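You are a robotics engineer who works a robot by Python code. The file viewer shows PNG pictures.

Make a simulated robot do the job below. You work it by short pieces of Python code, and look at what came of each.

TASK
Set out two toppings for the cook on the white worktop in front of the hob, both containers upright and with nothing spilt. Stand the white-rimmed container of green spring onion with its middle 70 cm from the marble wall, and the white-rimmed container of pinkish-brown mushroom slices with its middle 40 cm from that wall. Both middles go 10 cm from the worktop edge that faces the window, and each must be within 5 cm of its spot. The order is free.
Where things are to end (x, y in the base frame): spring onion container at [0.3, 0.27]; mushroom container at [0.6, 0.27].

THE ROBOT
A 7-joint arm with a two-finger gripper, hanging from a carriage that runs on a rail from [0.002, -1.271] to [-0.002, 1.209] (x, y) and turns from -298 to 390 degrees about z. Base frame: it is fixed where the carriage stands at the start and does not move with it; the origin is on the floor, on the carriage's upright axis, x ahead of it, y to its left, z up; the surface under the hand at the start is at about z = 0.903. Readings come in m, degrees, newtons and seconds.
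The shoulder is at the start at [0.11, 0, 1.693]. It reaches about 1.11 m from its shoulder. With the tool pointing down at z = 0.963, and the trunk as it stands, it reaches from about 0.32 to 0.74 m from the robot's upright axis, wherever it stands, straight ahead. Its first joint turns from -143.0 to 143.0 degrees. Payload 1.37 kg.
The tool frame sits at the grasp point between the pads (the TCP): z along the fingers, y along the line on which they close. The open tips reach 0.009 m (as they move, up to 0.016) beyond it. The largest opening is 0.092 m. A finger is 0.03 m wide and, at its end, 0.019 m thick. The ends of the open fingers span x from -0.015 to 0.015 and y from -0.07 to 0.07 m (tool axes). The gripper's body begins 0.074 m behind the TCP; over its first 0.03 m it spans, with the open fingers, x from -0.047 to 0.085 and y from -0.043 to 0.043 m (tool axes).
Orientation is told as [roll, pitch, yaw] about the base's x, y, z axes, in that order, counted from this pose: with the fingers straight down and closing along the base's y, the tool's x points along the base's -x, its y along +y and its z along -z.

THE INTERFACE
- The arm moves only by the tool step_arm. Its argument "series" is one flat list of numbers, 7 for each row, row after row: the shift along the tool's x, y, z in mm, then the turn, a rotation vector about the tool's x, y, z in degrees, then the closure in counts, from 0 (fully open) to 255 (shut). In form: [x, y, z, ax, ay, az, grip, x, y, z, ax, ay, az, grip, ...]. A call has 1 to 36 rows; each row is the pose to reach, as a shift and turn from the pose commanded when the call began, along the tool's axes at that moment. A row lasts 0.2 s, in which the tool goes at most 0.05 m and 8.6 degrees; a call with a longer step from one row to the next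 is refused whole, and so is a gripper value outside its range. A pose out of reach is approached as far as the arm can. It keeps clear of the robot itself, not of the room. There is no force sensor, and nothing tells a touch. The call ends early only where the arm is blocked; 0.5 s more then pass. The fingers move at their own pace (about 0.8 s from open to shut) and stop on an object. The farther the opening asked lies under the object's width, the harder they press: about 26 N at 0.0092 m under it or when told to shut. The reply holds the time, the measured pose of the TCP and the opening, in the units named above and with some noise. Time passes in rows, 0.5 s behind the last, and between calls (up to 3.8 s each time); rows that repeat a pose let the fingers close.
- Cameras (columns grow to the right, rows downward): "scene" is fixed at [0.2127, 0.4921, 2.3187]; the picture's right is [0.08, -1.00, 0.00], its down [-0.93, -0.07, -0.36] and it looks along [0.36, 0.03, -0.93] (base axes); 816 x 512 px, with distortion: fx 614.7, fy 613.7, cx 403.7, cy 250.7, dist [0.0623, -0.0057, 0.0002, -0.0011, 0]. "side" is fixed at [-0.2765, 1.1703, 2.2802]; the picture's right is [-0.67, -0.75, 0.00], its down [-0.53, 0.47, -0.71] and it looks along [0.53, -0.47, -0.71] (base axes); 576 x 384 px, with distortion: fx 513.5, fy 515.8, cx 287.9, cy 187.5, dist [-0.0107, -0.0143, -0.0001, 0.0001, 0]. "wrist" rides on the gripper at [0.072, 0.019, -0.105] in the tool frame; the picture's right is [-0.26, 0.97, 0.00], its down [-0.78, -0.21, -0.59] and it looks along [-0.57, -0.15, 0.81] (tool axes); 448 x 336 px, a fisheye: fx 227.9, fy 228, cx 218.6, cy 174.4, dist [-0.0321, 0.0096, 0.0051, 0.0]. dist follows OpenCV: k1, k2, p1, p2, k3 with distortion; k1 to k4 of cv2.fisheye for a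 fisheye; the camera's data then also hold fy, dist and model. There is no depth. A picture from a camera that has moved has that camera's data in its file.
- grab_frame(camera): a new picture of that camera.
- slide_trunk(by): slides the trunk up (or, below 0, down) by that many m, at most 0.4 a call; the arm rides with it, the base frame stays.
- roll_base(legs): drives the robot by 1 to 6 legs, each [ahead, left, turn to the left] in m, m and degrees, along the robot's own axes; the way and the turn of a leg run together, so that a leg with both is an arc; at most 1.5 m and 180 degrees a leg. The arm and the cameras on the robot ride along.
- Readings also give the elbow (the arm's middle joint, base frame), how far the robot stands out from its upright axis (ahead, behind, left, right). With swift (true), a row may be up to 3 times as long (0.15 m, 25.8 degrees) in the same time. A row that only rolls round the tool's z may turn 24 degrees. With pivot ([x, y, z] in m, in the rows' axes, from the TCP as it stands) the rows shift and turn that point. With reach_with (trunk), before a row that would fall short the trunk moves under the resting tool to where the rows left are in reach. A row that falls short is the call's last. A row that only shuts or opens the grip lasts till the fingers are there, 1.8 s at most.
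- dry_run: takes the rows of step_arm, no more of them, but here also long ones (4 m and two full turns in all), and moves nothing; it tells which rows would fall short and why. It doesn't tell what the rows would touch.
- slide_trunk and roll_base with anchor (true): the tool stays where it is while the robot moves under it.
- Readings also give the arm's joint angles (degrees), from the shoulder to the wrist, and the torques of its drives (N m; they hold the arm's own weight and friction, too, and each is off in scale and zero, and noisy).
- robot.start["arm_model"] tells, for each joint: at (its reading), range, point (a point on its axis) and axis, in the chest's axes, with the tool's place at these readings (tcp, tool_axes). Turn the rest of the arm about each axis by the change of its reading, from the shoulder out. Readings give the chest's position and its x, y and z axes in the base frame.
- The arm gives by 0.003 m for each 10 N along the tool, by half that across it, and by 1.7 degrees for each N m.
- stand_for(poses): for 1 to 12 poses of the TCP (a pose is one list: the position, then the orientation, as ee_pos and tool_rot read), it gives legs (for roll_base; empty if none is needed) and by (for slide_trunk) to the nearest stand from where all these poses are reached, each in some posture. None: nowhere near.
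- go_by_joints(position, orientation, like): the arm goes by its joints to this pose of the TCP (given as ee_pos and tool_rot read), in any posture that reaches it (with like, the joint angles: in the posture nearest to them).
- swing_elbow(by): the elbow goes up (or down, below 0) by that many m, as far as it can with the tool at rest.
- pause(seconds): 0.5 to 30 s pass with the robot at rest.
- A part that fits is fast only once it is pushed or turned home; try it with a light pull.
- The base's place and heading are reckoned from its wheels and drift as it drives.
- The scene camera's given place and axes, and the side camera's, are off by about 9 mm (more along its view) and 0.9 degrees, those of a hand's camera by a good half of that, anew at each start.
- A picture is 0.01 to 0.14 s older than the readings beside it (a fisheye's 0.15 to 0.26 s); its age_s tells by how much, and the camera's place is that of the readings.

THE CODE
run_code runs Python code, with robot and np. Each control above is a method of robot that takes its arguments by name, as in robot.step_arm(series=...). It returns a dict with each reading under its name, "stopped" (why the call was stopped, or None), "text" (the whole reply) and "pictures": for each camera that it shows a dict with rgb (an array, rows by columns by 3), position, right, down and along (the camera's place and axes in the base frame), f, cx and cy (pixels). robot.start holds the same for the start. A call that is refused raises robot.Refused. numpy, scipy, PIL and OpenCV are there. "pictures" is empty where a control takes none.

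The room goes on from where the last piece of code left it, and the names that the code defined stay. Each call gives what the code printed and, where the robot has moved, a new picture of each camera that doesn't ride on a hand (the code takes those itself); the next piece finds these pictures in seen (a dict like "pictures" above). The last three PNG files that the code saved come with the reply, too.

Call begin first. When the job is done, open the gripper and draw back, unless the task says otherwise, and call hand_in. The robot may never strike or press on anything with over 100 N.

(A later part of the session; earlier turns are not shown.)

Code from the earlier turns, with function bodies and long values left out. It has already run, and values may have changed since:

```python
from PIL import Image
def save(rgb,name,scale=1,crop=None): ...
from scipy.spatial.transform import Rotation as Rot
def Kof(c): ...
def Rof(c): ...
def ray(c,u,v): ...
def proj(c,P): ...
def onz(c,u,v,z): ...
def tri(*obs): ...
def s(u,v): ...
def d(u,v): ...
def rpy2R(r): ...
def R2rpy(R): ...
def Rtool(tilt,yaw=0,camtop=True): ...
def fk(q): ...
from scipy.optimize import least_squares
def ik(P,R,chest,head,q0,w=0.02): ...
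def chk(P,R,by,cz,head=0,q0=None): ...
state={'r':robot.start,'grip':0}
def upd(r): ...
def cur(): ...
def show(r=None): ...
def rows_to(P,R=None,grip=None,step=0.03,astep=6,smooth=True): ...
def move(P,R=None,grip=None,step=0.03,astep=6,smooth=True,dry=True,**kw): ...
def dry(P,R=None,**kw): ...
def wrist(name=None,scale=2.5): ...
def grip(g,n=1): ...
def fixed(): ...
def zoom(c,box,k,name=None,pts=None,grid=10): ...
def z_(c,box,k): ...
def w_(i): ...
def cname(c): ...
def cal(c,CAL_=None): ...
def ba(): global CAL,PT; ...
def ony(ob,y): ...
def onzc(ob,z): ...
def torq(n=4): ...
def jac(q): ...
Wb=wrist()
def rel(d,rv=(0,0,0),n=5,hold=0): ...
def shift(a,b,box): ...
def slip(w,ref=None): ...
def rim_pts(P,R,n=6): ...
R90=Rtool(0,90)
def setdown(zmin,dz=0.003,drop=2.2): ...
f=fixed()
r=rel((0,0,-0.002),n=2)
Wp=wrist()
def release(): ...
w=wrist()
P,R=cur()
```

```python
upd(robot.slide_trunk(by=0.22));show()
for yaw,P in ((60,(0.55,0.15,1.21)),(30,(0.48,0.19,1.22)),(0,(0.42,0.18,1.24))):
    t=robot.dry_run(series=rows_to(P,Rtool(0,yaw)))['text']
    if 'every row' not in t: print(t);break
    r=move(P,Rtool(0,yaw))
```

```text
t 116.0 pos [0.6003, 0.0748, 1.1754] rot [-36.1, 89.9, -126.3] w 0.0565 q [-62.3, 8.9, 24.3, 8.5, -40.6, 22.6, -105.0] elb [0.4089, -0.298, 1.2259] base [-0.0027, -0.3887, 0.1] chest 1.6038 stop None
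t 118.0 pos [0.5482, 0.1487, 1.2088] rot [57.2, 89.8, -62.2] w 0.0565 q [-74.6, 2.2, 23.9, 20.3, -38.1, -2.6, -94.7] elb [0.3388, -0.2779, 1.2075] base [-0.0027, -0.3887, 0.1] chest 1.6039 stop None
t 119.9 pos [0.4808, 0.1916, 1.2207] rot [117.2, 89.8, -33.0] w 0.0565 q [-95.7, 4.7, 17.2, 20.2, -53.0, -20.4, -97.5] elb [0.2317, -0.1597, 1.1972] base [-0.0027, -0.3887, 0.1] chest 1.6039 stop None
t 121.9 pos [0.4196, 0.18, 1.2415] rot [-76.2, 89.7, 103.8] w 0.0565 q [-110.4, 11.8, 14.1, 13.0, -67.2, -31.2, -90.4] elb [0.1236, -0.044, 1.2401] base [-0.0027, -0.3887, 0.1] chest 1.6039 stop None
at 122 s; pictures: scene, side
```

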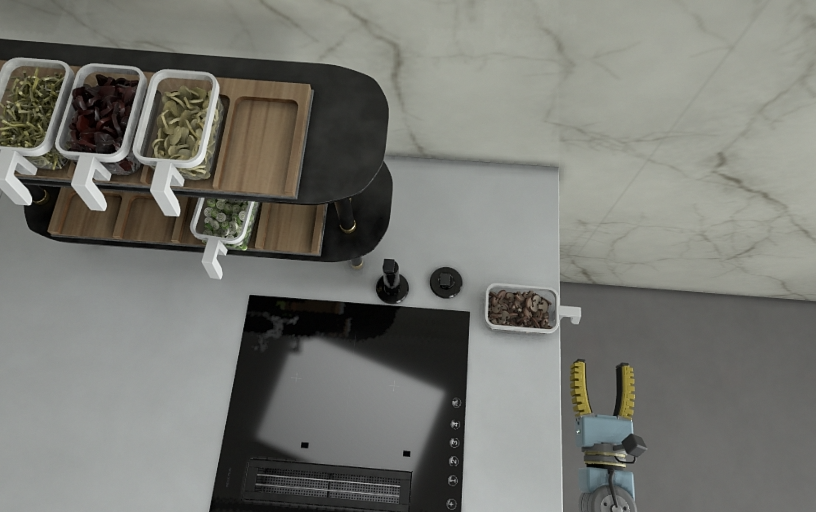

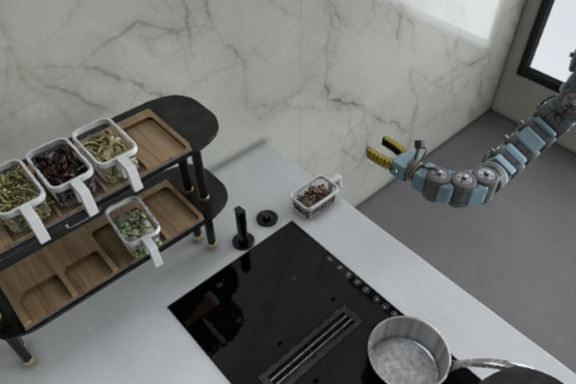

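```python
upd(robot.roll_base(legs=[[0,0.70,0]]));show()
Ro=Rtool(0,-4.5)
op=[PT[k] for k in PT if k.startswith('o ')]
move((0.47,0.83,1.22),Rtool(0,10));Wo1=wrist()
move((0.51,0.897,1.20),Ro,step=0.02);Wo2=wrist()
zoom(cal(Wo1),(110,50,270,210),6,'a.png',pts=op)
zoom(cal(Wo2),(140,50,300,210),6,'b.png',pts=op)
```

```text
t 125.8 pos [0.4126, 0.8953, 1.2402] rot [-68.2, 89.6, 112.4] w 0.0565 q [-110.3, 11.8, 14.1, 13.0, -67.2, -31.2, -90.4] elb [0.1196, 0.667, 1.2369] base [0.0007, 0.3228, 1.1] chest 1.6052 stop None
t 127.4 pos [0.4708, 0.8301, 1.2196] rot [-70.1, 89.8, 119.7] w 0.0565 q [-100.2, 4.5, 16.0, 20.7, -58.3, -29.2, -97.2] elb [0.1971, 0.5582, 1.191] base [0.0007, 0.3231, 1.1] chest 1.6052 stop None
t 129.6 pos [0.5077, 0.8978, 1.1988] rot [108.1, 89.6, -76.2] w 0.0565 q [-97.4, 17.6, 10.5, 3.9, -79.8, -27.2, -70.8] elb [0.1617, 0.72, 1.2722] base [0.0007, 0.3231, 1.1] chest 1.6043 stop None
at 130 s; pictures: scene, side, a.png, b.png
```

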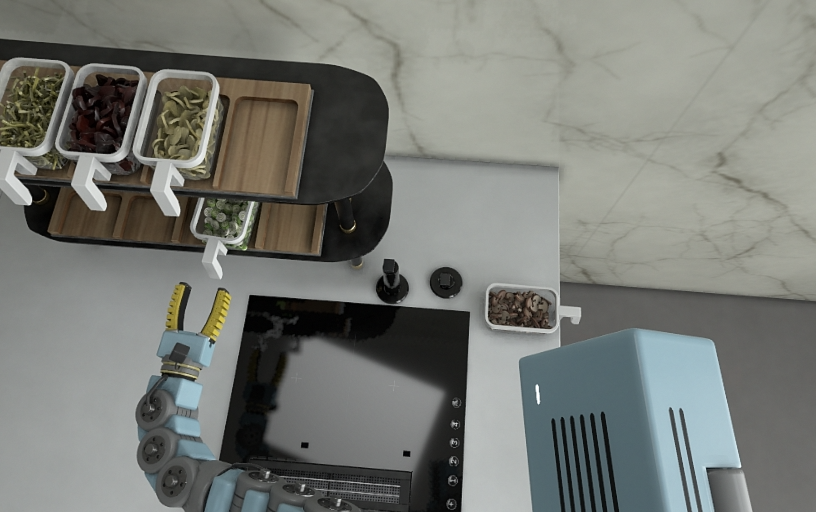

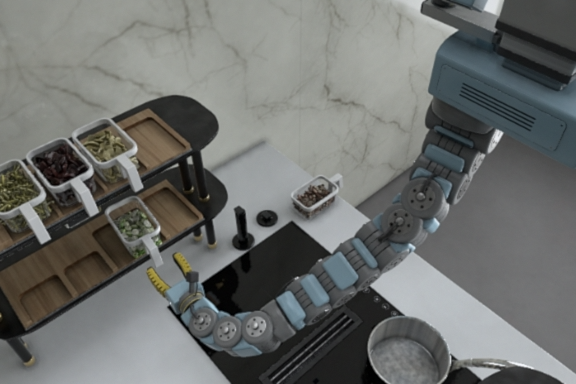

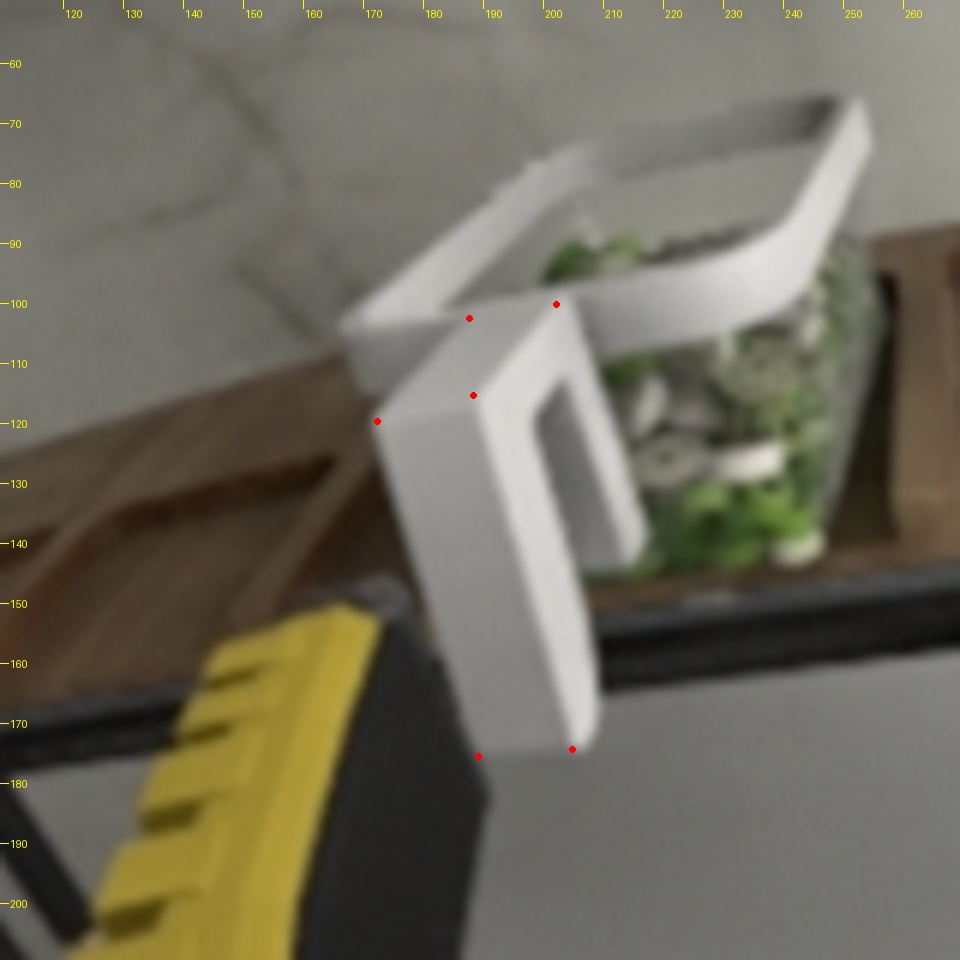

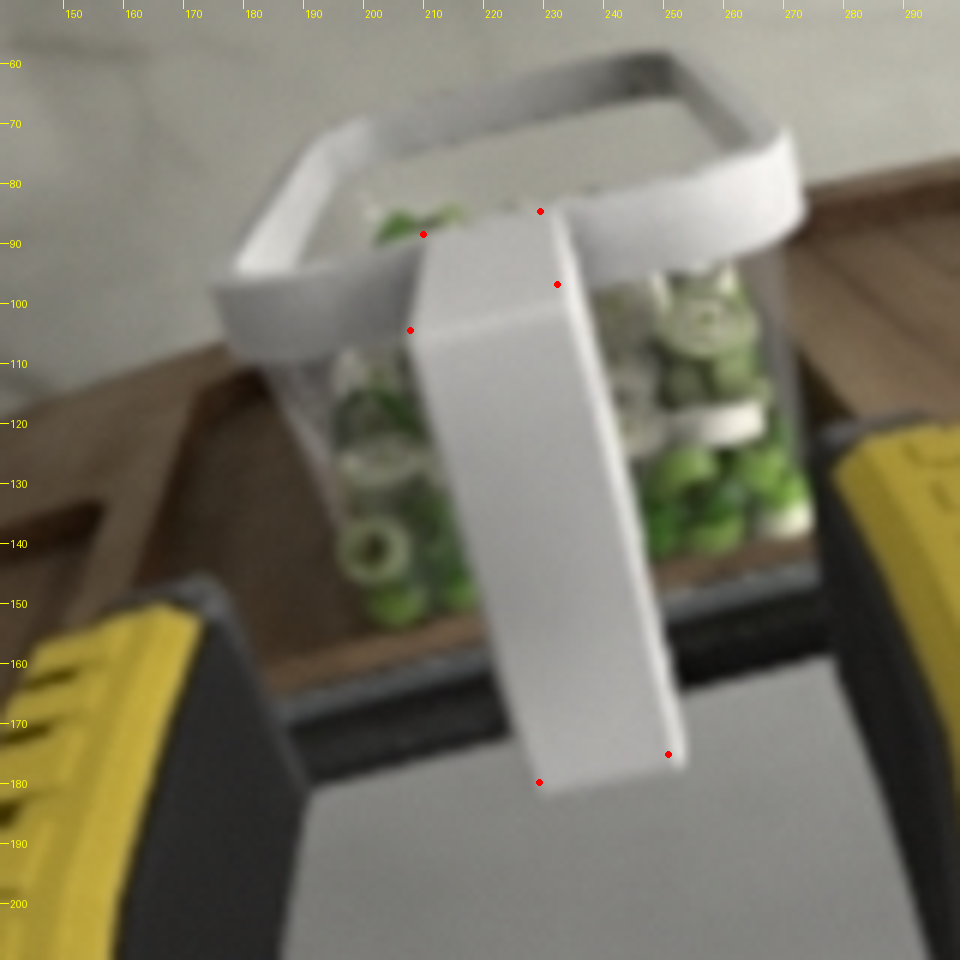

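```python
HM={'rL':(0,.0102,0),'rR':(0,-.0102,0),'bL':(-.0467,.01,-.0003),'bR':(-.0467,-.01,-.0003),'tL':(-.058,.01,-.0646),'tR':(-.058,-.01,-.0654)}
def hpts(x,keys=HM): return np.array([x[:3]+Rot.from_euler('z',x[3],degrees=True).apply(HM[k]) for k in keys])
def fith(obs,x0):
    def f(x): return np.concatenate([proj(cal(c),hpts(x,[k]))[0]-(u,v) for k,(c,u,v) in obs])
    o=least_squares(f,np.array(x0,float),x_scale=[.001,.001,.001,1]);print(o.x,np.round(o.fun,1));return o.x
xm=fith([('rL',(Wb,201.5,119.3)),('rR',(Wb,236.5,111.3)),('bL',(Wb,192.6,165)),('bR',(Wb,241.7,154))],[.628,.769,1.496,0]);print('mush root rel tcp',xm[:3]-Wb['tcp'])
A=z_(Wo1,(110,50),6);B=z_(Wo2,(140,50),6)
xo=fith([('rR',A(565,297)),('bL',A(372,424)),('bR',A(478,406)),('tL',A(478,755)),('tR',A(578,752)),
 ('rL',B(424,234)),('rR',B(551,207)),('bL',B(409,338)),('bR',B(563,305)),('tL',B(541,798)),('tR',B(678,768))],[.611,.889,1.2225,-4])
Ro=Rtool(0,xo[3]);Po=xo[:3]-0.040*Ro[:,2]+[0,0,-0.029]
move(Po,Ro,step=0.012)
Wo3=wrist();zoom(cal(Wo3),(120,50,330,270),5,'a.png',pts=hpts(xo))
```

```text
[ 0.6306  0.7683  1.4971 -1.1158] [ 0.2 -0.3 -0.5 -0.5  0.4  0.  -0.2  0.5]
mush root rel tcp [ 0.0154 -0.0012  0.0298]
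[ 0.6102  0.8881  1.2224 -4.5763] [-0.3  0.8  0.5  0.5  0.1  0.2 -0.3  0.9 -0.4  1.  -0.1  0.7  0.1  0.
  0.3 -0.3  0.9 -1.1 -1.  -1.4 -0.3 -0.4]
t 131.5 pos [0.572, 0.8904, 1.1944] rot [43.4, 90.0, -141.1] w 0.0565 q [-86.4, 20.1, 7.6, 0.3, -88.9, -25.4, -61.8] elb [0.2096, 0.7357, 1.2915] base [0.0007, 0.3231, 1.1] chest 1.6043 stop None
at 132 s; pictures: scene, side, a.png
```

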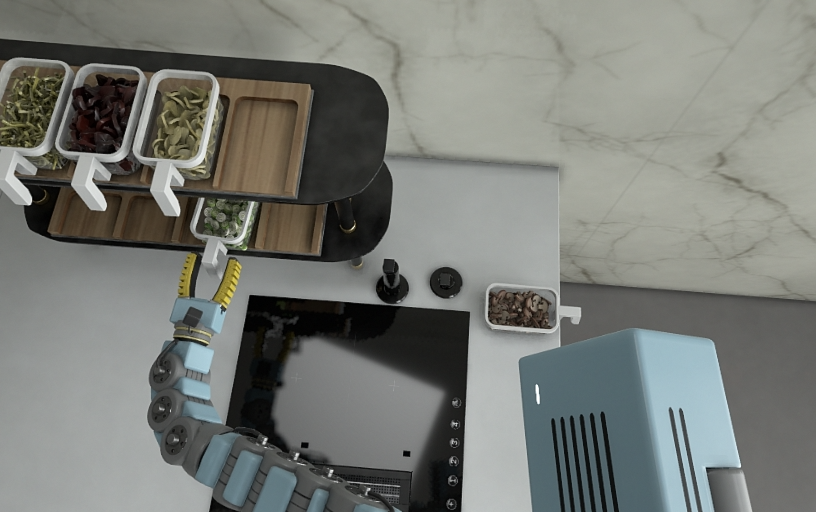

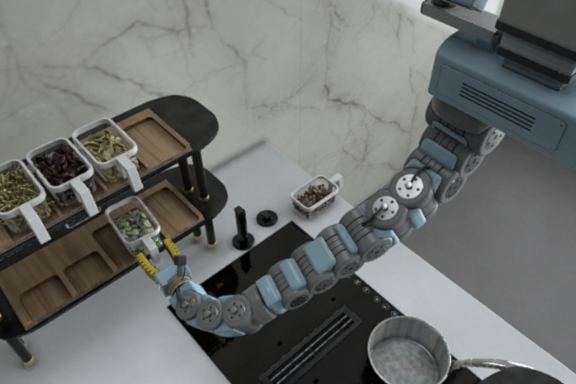

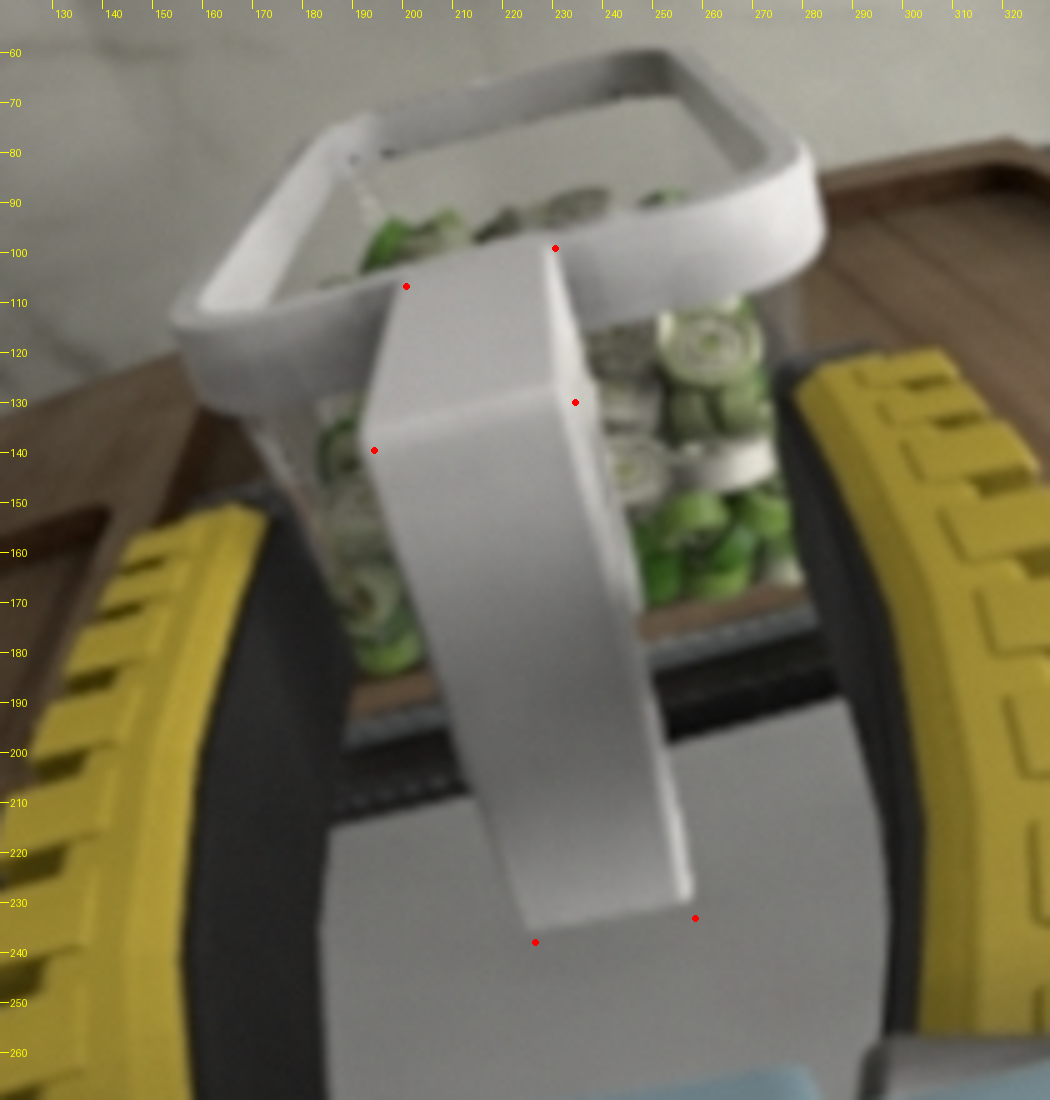

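```python
A=z_(Wo3,(120,50),5)
xo=fith([('rL',A(396,283)),('rR',A(546,244)),('bL',A(360,440)),('bR',A(557,391)),('tL',A(526,932)),('tR',A(684,903))],xo)
Ro=Rtool(0,-4.3);Po=xo[:3]-0.0135*Ro[:,2]+[0,0,-0.0295]
move(Po-0.012*Ro[:,2],Ro,step=0.008);grip(170)
move(Po,Ro,step=0.005)
Wa=wrist()
rows=[]
for g in (190,205,220,240,255,255): rows+=[0,0,0,0,0,0,g]
state['grip']=255;upd(robot.step_arm(series=rows));show()
Wmush=Wb;Wb=wrist()
rel((0,0,0.012));Wc=wrist();slip(Wc)
Image.fromarray(np.hstack([zoom(w,(140,30,320,280),3) for w in (Wa,Wb,Wc)])).save('a.png')
```

```text
[ 0.6122  0.8894  1.2228 -4.4126] [ 0.1 -0.4 -0.6 -0.1  0.5  0.1  0.5  0.2 -0.4 -0.4 -0.3  0.5]
t 132.7 pos [0.5866, 0.8898, 1.1944] rot [-83.4, 90.0, 92.2] w 0.0565 q [-78.9, 21.1, 4.0, -1.0, -93.6, -25.6, -58.9] elb [0.23, 0.7406, 1.3035] base [0.0007, 0.3231, 1.1] chest 1.6043 stop None
t 133.2 pos [0.5868, 0.8898, 1.1945] rot [-99.8, 90.1, 75.8] w 0.0312 q [-78.8, 21.1, 4.0, -1.0, -93.6, -25.6, -58.8] elb [0.23, 0.7406, 1.3035] base [0.0007, 0.3231, 1.1] chest 1.6043 stop None
t 134.6 pos [0.5967, 0.8894, 1.1939] rot [-128.9, 89.9, 46.7] w 0.0312 q [-66.8, 22.2, -2.7, -2.7, -99.1, -26.8, -55.4] elb [0.251, 0.7421, 1.3123] base [0.0007, 0.3231, 1.1] chest 1.6047 stop None
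t 137.1 pos [0.5963, 0.8899, 1.1939] rot [-126.8, 90.0, 48.7] w 0.0115 q [-66.6, 22.4, -2.8, -3.1, -99.2, -26.9, -54.7] elb [0.2483, 0.7407, 1.3154] base [0.0007, 0.3231, 1.1] chest 1.6044 stop None
t 139.4 pos [0.5989, 0.8906, 1.2051] rot [-98.8, 89.7, 76.8] w 0.0115 q [-64.3, 24.7, -4.5, -6.2, -99.7, -27.5, -48.7] elb [0.256, 0.7528, 1.3437] base [0.0007, 0.3231, 1.1] chest 1.6045 stop None
slip px [(2.25, 6.75, 0.96), (-1.25, -4.25, 0.92)]
at 139 s; pictures: scene, side, a.png
```

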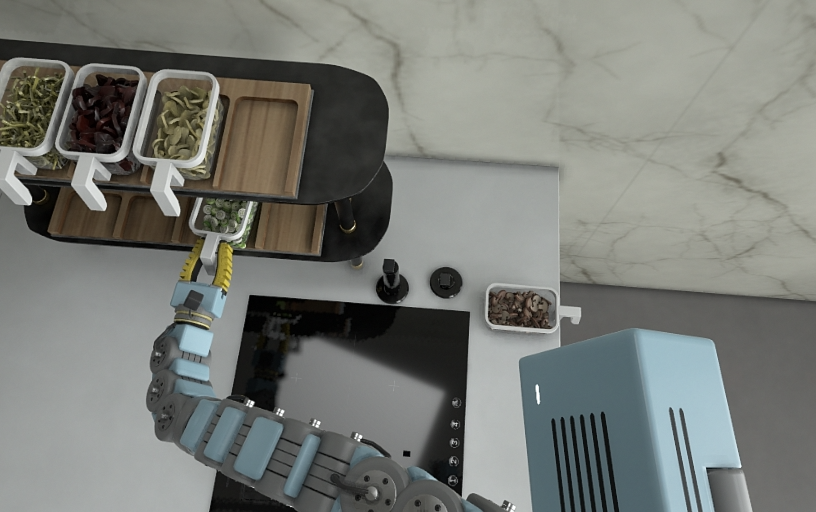

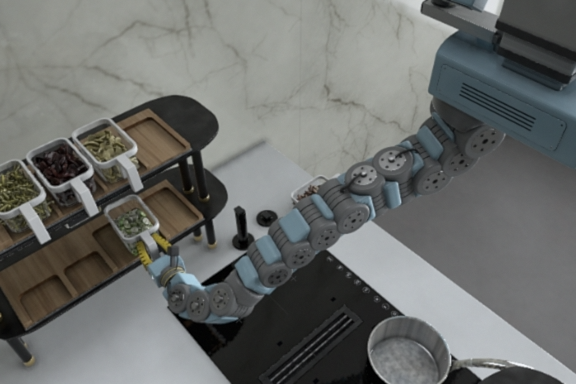

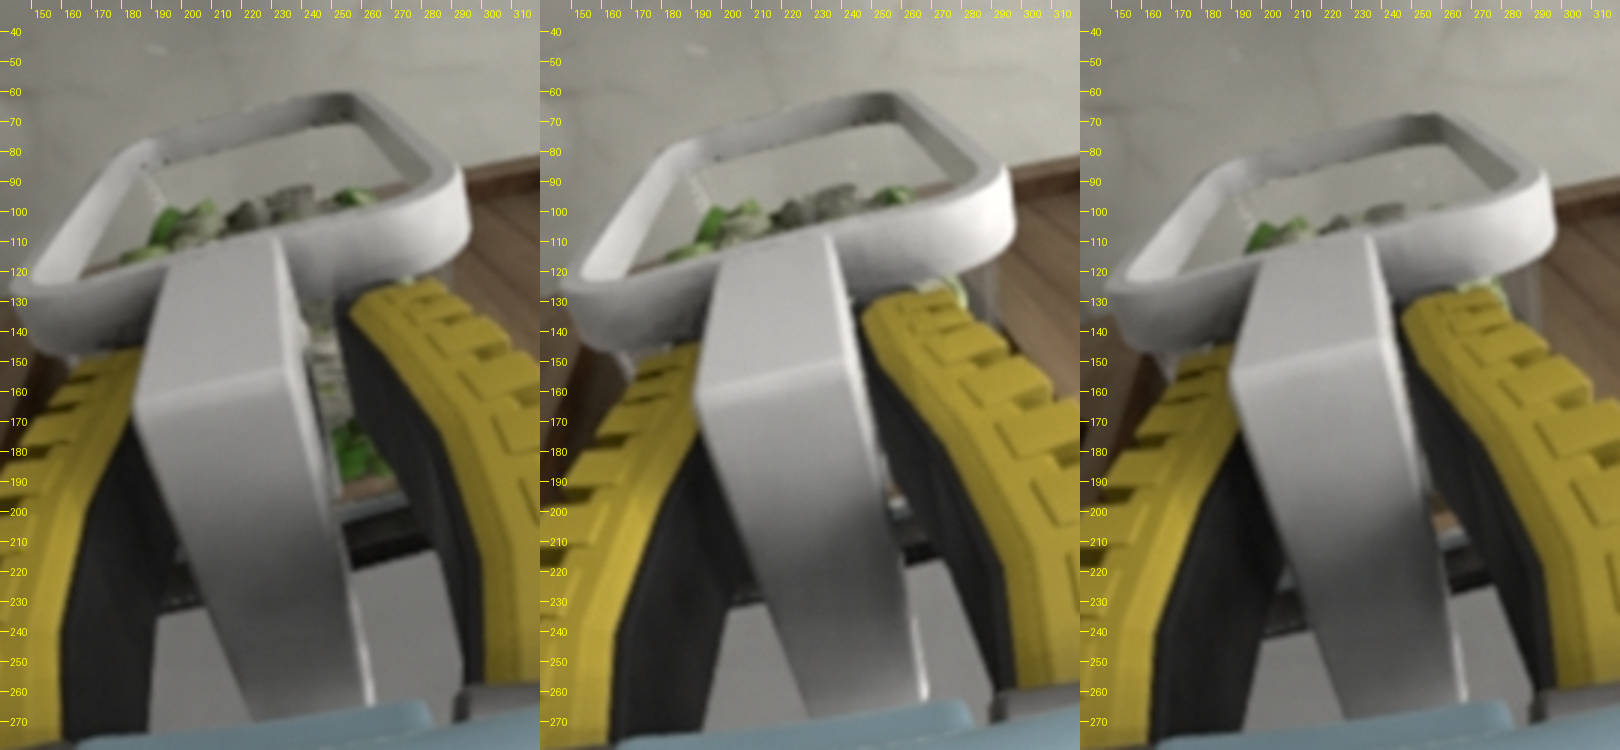

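```python
print('loaded',torq(3)[0])
move((0.597,0.890,1.194),Ro,step=0.005)
release()
move((0.53,0.895,1.196),Ro,step=0.02)
print(robot.swing_elbow(by=-0.12)['text'][:400]);upd(robot.pause(seconds=0.5));show()
upd(robot.roll_base(legs=[[0,0.04,0]],anchor=True));show()
Wo3=wrist();zoom(cal(Wo3),(120,50,330,270),5,'a.png',pts=hpts(xo))
```

```text
loaded [-0.92   25.0167  0.4367  9.1667 -3.23   -2.6367  0.0833]
t 142.1 pos [0.5958, 0.8904, 1.1934] rot [-160.9, 89.3, 14.8] w 0.0115 q [-65.6, 22.2, -3.6, -2.9, -100.1, -27.2, -54.7] elb [0.2485, 0.7395, 1.3114] base [0.0007, 0.3231, 1.1] chest 1.6045 stop None
t 145.9 pos [0.5951, 0.8888, 1.1928] rot [-86.6, 90.0, 89.3] w 0.0567 q [-64.4, 22.9, -4.3, -3.9, -99.9, -27.3, -53.0] elb [0.2543, 0.7437, 1.3214] base [0.0007, 0.3231, 1.1] chest 1.6045 stop None
t 147.3 pos [0.5317, 0.897, 1.1965] rot [42.2, 89.9, -142.4] w 0.0567 q [-67.9, 25.7, -6.4, -8.4, -94.9, -29.7, -43.9] elb [0.21, 0.7682, 1.3573] base [0.0007, 0.3231, 1.1] chest 1.6042 stop None
time: 149.5
ee_pos: [0.5313, 0.897, 1.1967]
tool_rot: [75.0, 89.9, -109.5]
grip_width: 0.0567
joint angles: [-62.8, 17.7, -8.9, 3.8, -102.4, -28.9, -70.4]
joint torques: [-0.63, 18.77, -0.87, 4.06, -2.94, -0.48, 0.04]
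elbow: [0.2002, 0.7144, 1.27]
out of reach, approached as far as the arm can: row 1
trunk travel left (down, up): [-0.521, 0.06]
robot x, y, heading: [0.0006, 0.3231, 1.1]
stands out
t 150.0 pos [0.5315, 0.8969, 1.1967] rot [90.5, 90.0, -94.1] w 0.0567 q [-62.8, 17.7, -8.9, 3.9, -102.4, -28.9, -70.4] elb [0.1975, 0.7142, 1.2702] base [0.0007, 0.3231, 1.1] chest 1.6043 stop None
t 151.5 pos [0.5299, 0.8993, 1.1969] rot [73.4, 89.8, -110.9] w 0.0567 q [-61.8, 13.4, -9.3, 9.8, -105.6, -27.3, -81.1] elb [0.1846, 0.7138, 1.2302] base [-0.0, 0.3644, 1.0] chest 1.604 stop None
at 152 s; pictures: scene, side, a.png
```

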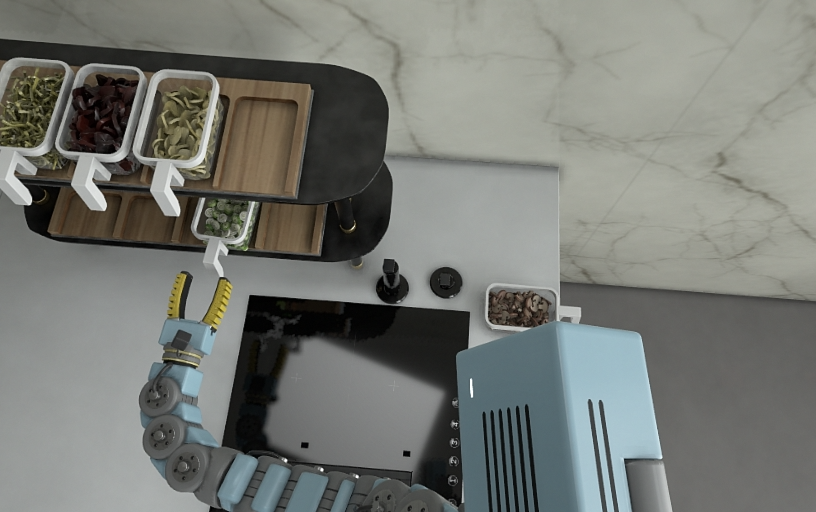

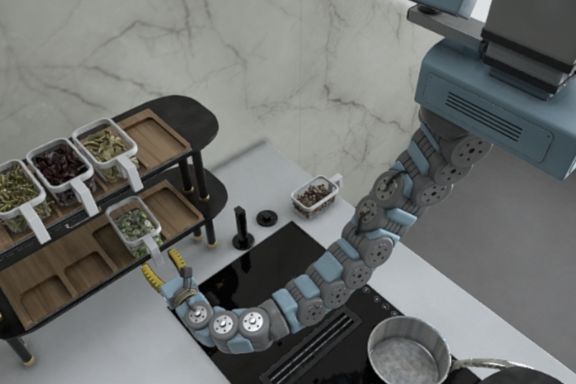

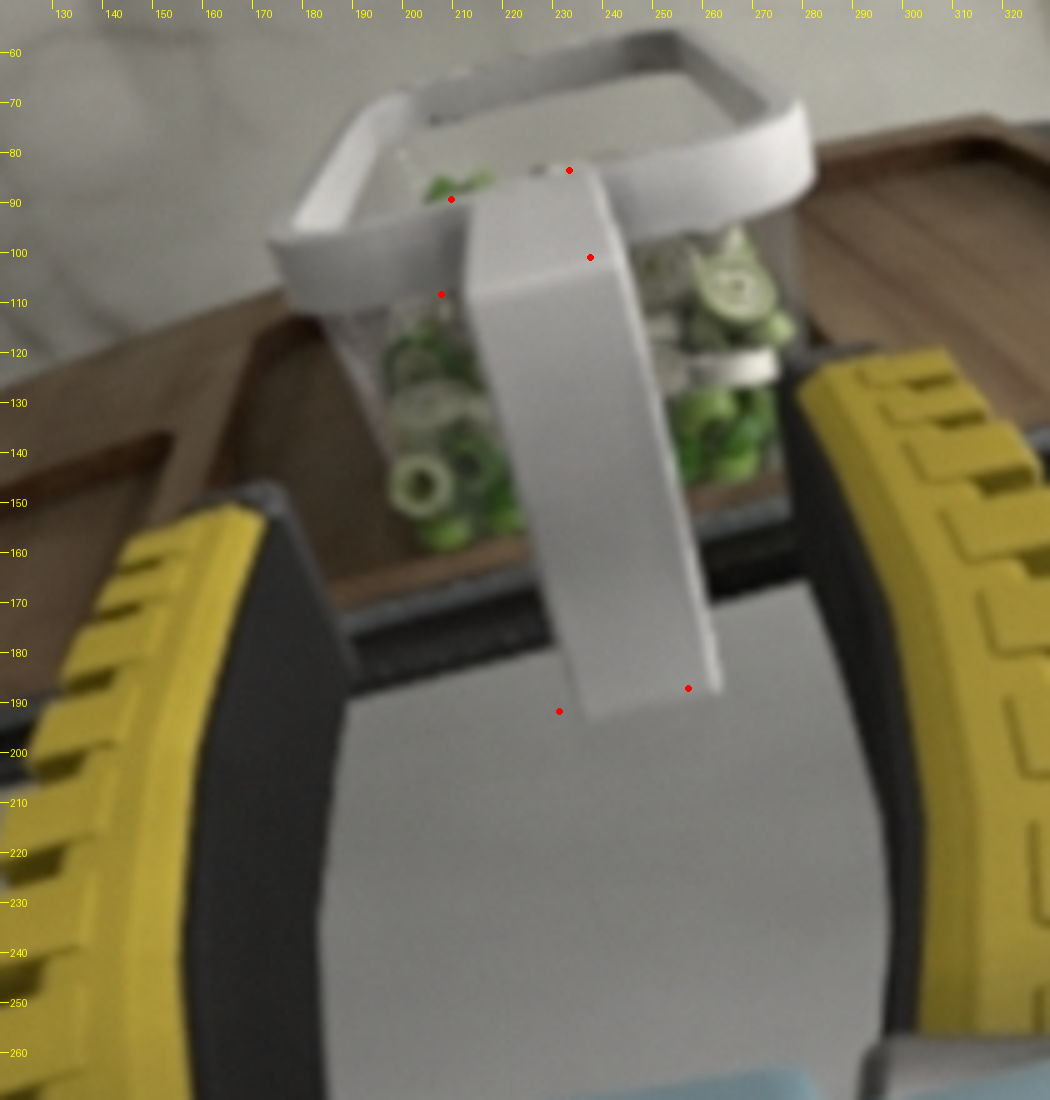

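```python
xx=fith([('rL',(Wb,199.5,117)),('rR',(Wb,235.3,108.7)),('bL',(Wb,192,162.3)),('bR',(Wb,241.7,149))],xo);print('last grip rel',xx[:3]-Wb['tcp'])
A=z_(Wo3,(120,50),5)
xo=fith([('rL',A(471,197)),('rR',A(590,168)),('bL',A(466,297)),('bR',A(614,260)),('tL',A(587,722)),('tR',A(716,695))],xo)
Ro=Rtool(0,xo[3]);Po=xo[:3]-0.0115*Ro[:,2]+[0,0,-0.030]
move(Po-0.015*Ro[:,2],Ro,step=0.012);grip(175)
move(Po,Ro,step=0.005)
Wa=wrist()
rows=[]
for g in (190,205,220,240,255,255): rows+=[0,0,0,0,0,0,g]
state['grip']=255;upd(robot.step_arm(series=rows));show()
Wb=wrist()
rel((0,0,0.012));Wc=wrist();slip(Wc);print(state['r']['joint torques'])
Image.fromarray(np.hstack([zoom(w,(140,30,320,280),3) for w in (Wa,Wb,Wc)])).save('a.png')
```

```text
[ 0.6122  0.8876  1.2227 -4.1779] [ 0.3 -0.3 -0.9 -0.7  0.3 -0.6  0.   1.3]
last grip rel [ 0.0159 -0.0023  0.0288]
[ 0.6085  0.8863  1.223  -4.1543] [-0.2  0.4 -0.   0.3  0.1 -0.4  1.  -0.3 -0.8 -0.3 -0.2  0.4]
t 153.4 pos [0.5833, 0.8883, 1.1934] rot [84.3, 89.9, -100.2] w 0.0567 q [-59.4, 14.1, -7.3, 9.0, -103.4, -25.7, -79.2] elb [0.2211, 0.712, 1.2319] base [-0.0, 0.3643, 1.0] chest 1.604 stop None
t 153.9 pos [0.5833, 0.8882, 1.1933] rot [82.8, 89.9, -101.5] w 0.0298 q [-59.4, 14.1, -7.3, 9.0, -103.4, -25.7, -79.2] elb [0.2211, 0.712, 1.2319] base [-0.0, 0.3643, 1.0] chest 1.604 stop None
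t 155.2 pos [0.5964, 0.8879, 1.1911] rot [-179.6, 89.9, -3.6] w 0.0298 q [-58.9, 14.3, -6.6, 8.7, -103.0, -25.1, -78.1] elb [0.2291, 0.7115, 1.2357] base [-0.0, 0.3643, 1.0] chest 1.604 stop None
t 157.5 pos [0.596, 0.888, 1.1909] rot [76.5, 90.0, -107.4] w 0.0114 q [-58.9, 14.3, -6.7, 8.8, -102.9, -25.1, -78.4] elb [0.2313, 0.707, 1.2341] base [-0.0, 0.3643, 1.0] chest 1.604 stop None
t 159.1 pos [0.5952, 0.8867, 1.203] rot [-97.4, 89.9, 78.8] w 0.0114 q [-58.6, 13.9, -7.0, 9.8, -102.9, -24.9, -81.4] elb [0.2309, 0.7088, 1.2336] base [-0.0, 0.3643, 1.0] chest 1.604 stop None
slip px [(1.75, 4.25, 0.96), (-1.25, -3.75, 0.98)]
[-0.81, 23.07, 0.22, 11.25, -3.93, -0.6, 0.1]
at 159 s; pictures: scene, side, a.png
```

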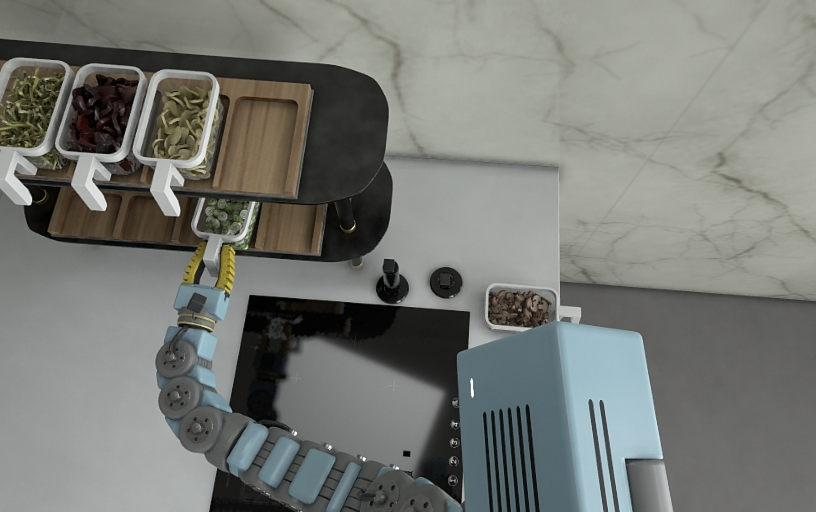

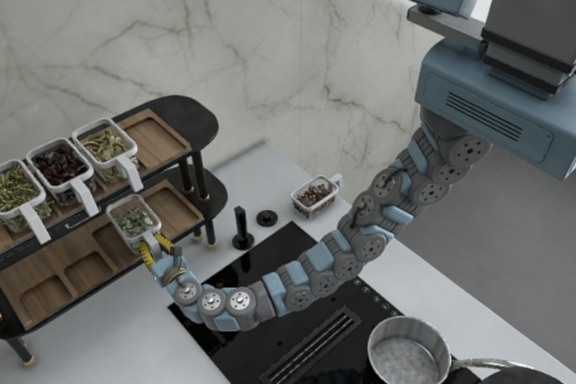

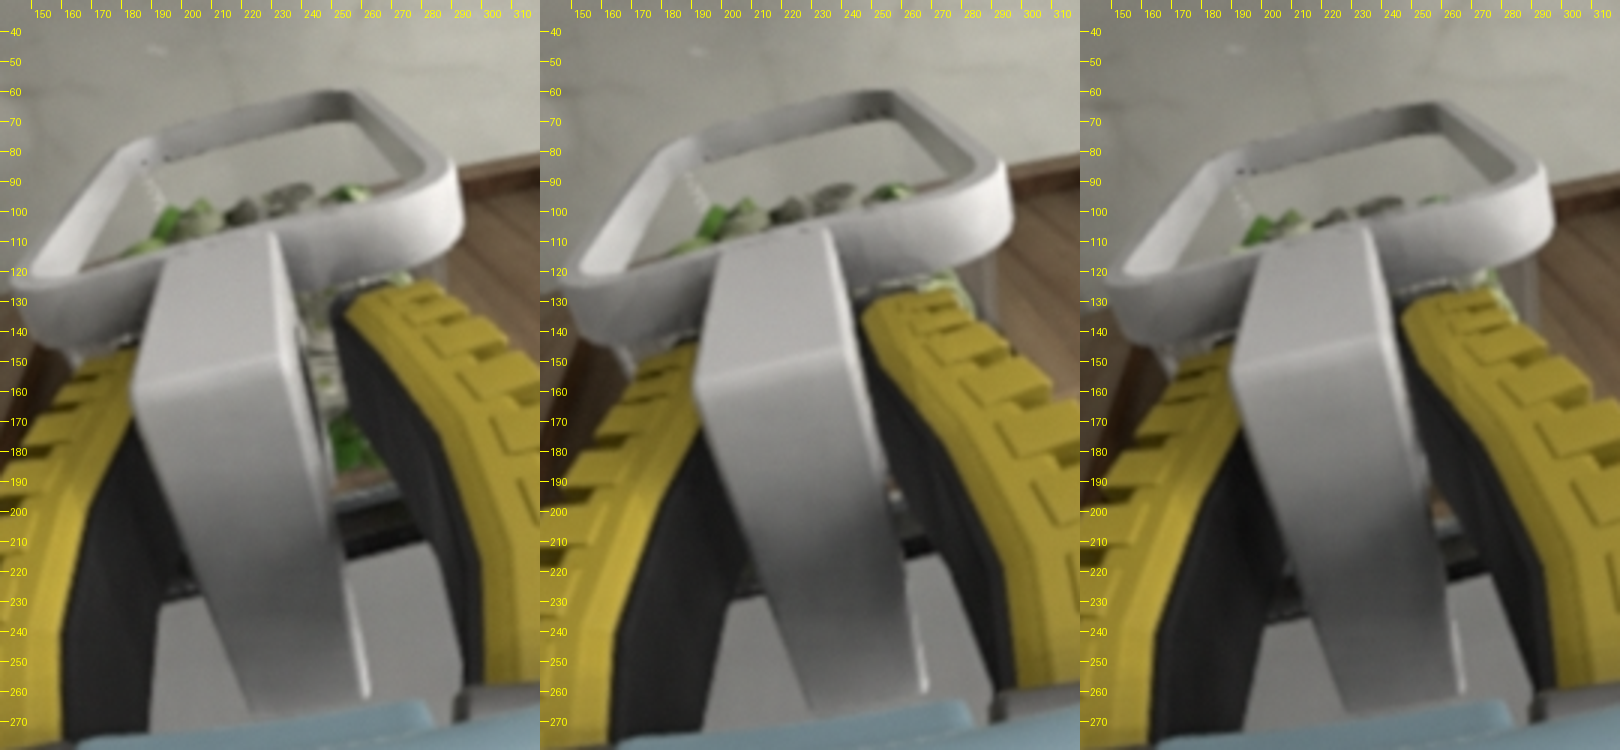

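```python
print(torq(2)[0]);w1_=wrist();slip(w1_)
rel((0,0,0.010));w2_=wrist();slip(w2_);print(torq(2)[0])
upd(robot.pause(seconds=3));w3_=wrist();slip(w3_)
Image.fromarray(np.hstack([zoom(w,(140,30,320,280),3) for w in (w1_,w2_,w3_)])).save('a.png')
f=fixed();zoom(f['side'],(90,180,200,290),8,'b.png')
```

```text
[-1.025 23.335  0.515 11.11  -3.97  -0.645  0.05 ]
slip px [(2.25, 5.25, 0.94), (-1.5, -4.25, 0.98)]
t 162.1 pos [0.596, 0.8885, 1.2138] rot [-92.3, 90.0, 83.8] w 0.0114 q [-58.3, 13.8, -7.3, 10.3, -102.7, -24.7, -83.4] elb [0.2286, 0.7124, 1.2385] base [-0.0, 0.3643, 1.0] chest 1.604 stop None
slip px [(3.25, 7.75, 0.91), (-2.0, -6.25, 0.97)]
[-1.295 23.08   0.36  11.525 -3.995 -0.39   0.07 ]
slip px [(3.5, 8.5, 0.89), (-2.25, -6.75, 0.96)]
at 166 s; pictures: scene, side, a.png, b.png
```

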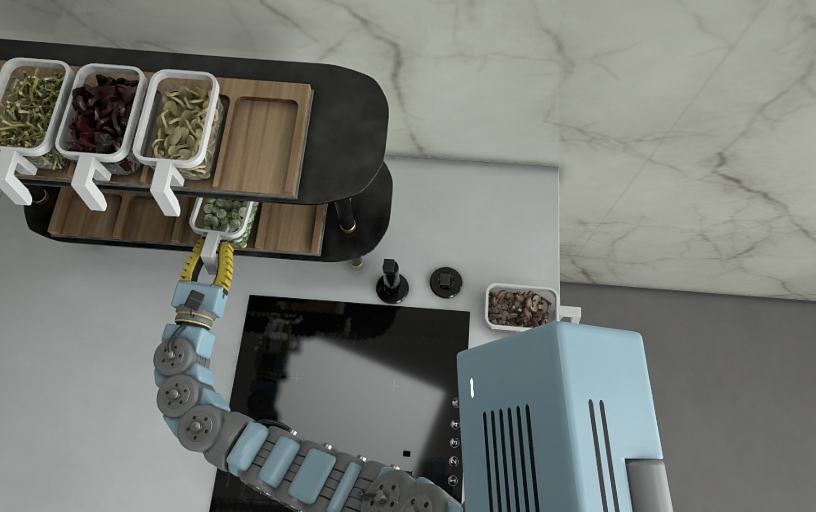

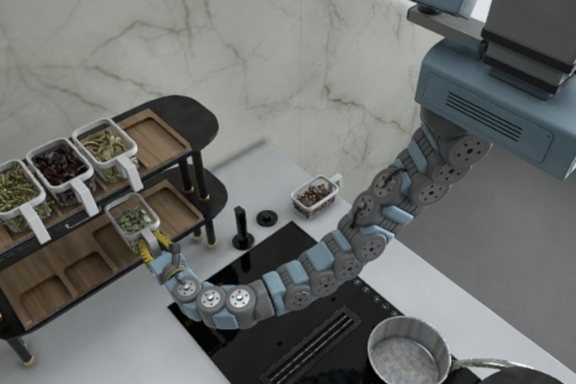

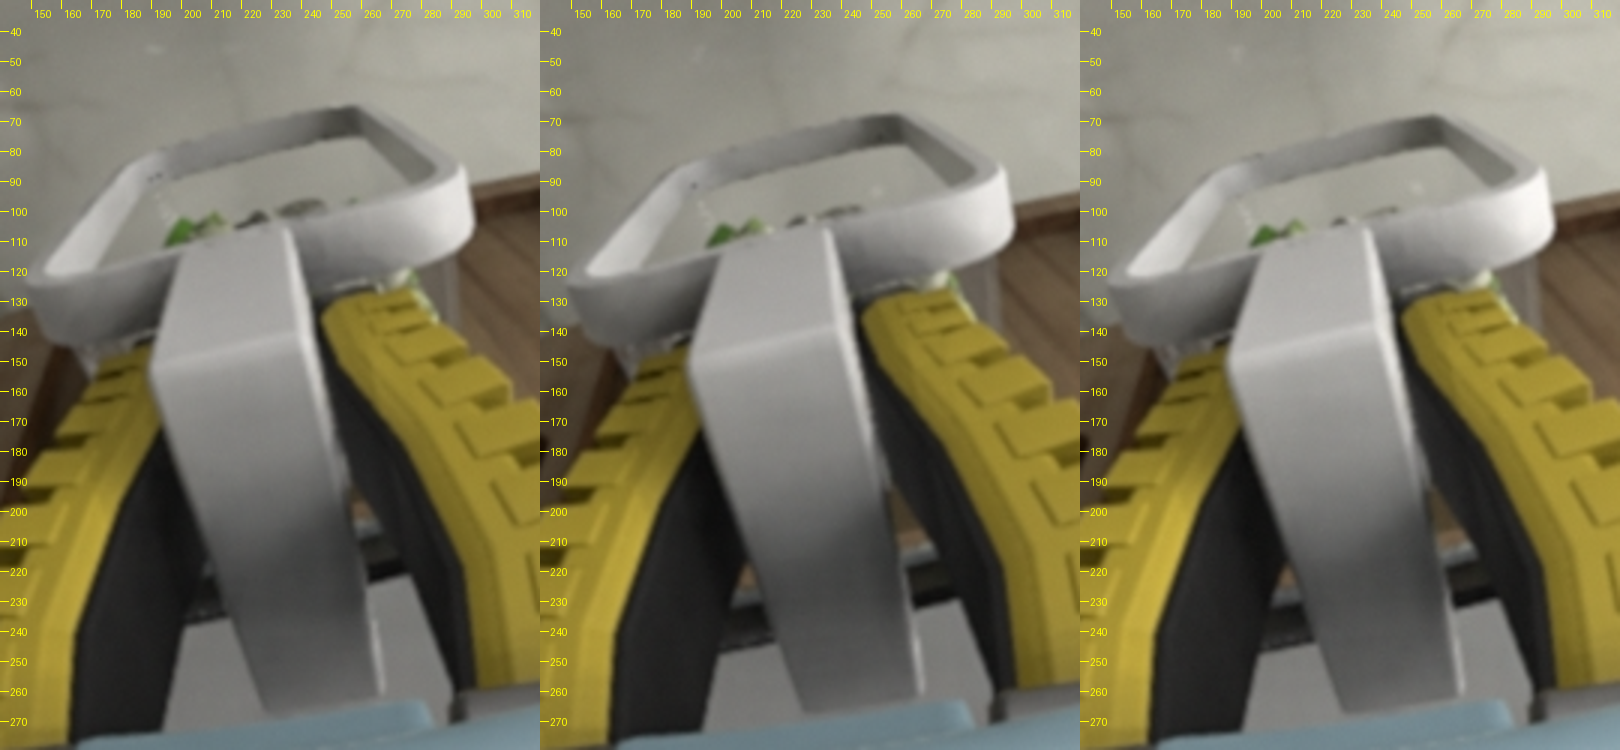

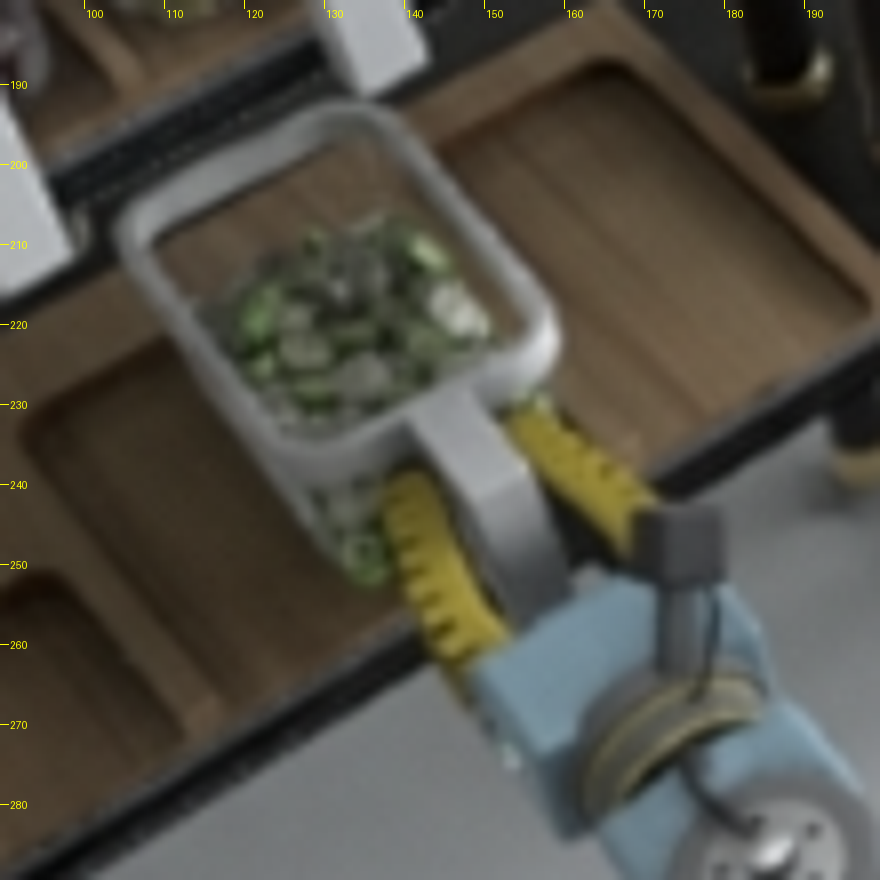

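```python
def bob(hs=(15,0,15,0,15,0)):
    P,R=cur();up=R.T@np.array([0,0,1.]);rows=[]
    for h in hs: rows+=list(up*h)+[0,0,0,255]
    upd(robot.step_arm(series=[float(x) for x in rows]))
ws=[]
for i in range(2):
    bob();ws.append(wrist());slip(ws[-1],w3_)
upd(robot.pause(seconds=4));ws.append(wrist());slip(ws[-1],w3_);show();print(torq(2)[0])
Image.fromarray(np.hstack([zoom(w,(140,30,320,280),3) for w in ws])).save('a.png')
```

```text
slip px [(3.5, 13.0, 0.88), (-2.5, -10.0, 0.92)]
slip px [(4.25, 13.5, 0.88), (-3.0, -10.5, 0.92)]
slip px [(3.25, 11.25, 0.92), (-2.25, -8.75, 0.94)]
t 173.7 pos [0.5973, 0.8871, 1.2179] rot [-156.4, 89.6, 19.6] w 0.0121 q [-58.9, 13.9, -6.8, 10.4, -102.4, -24.8, -83.6] elb [0.231, 0.7085, 1.2376] base [-0.0, 0.3643, 1.0] chest 1.604 stop None
[-0.87  17.055  0.025  6.86  -2.645 -0.145  0.075]
at 175 s; pictures: scene, side, a.png
```

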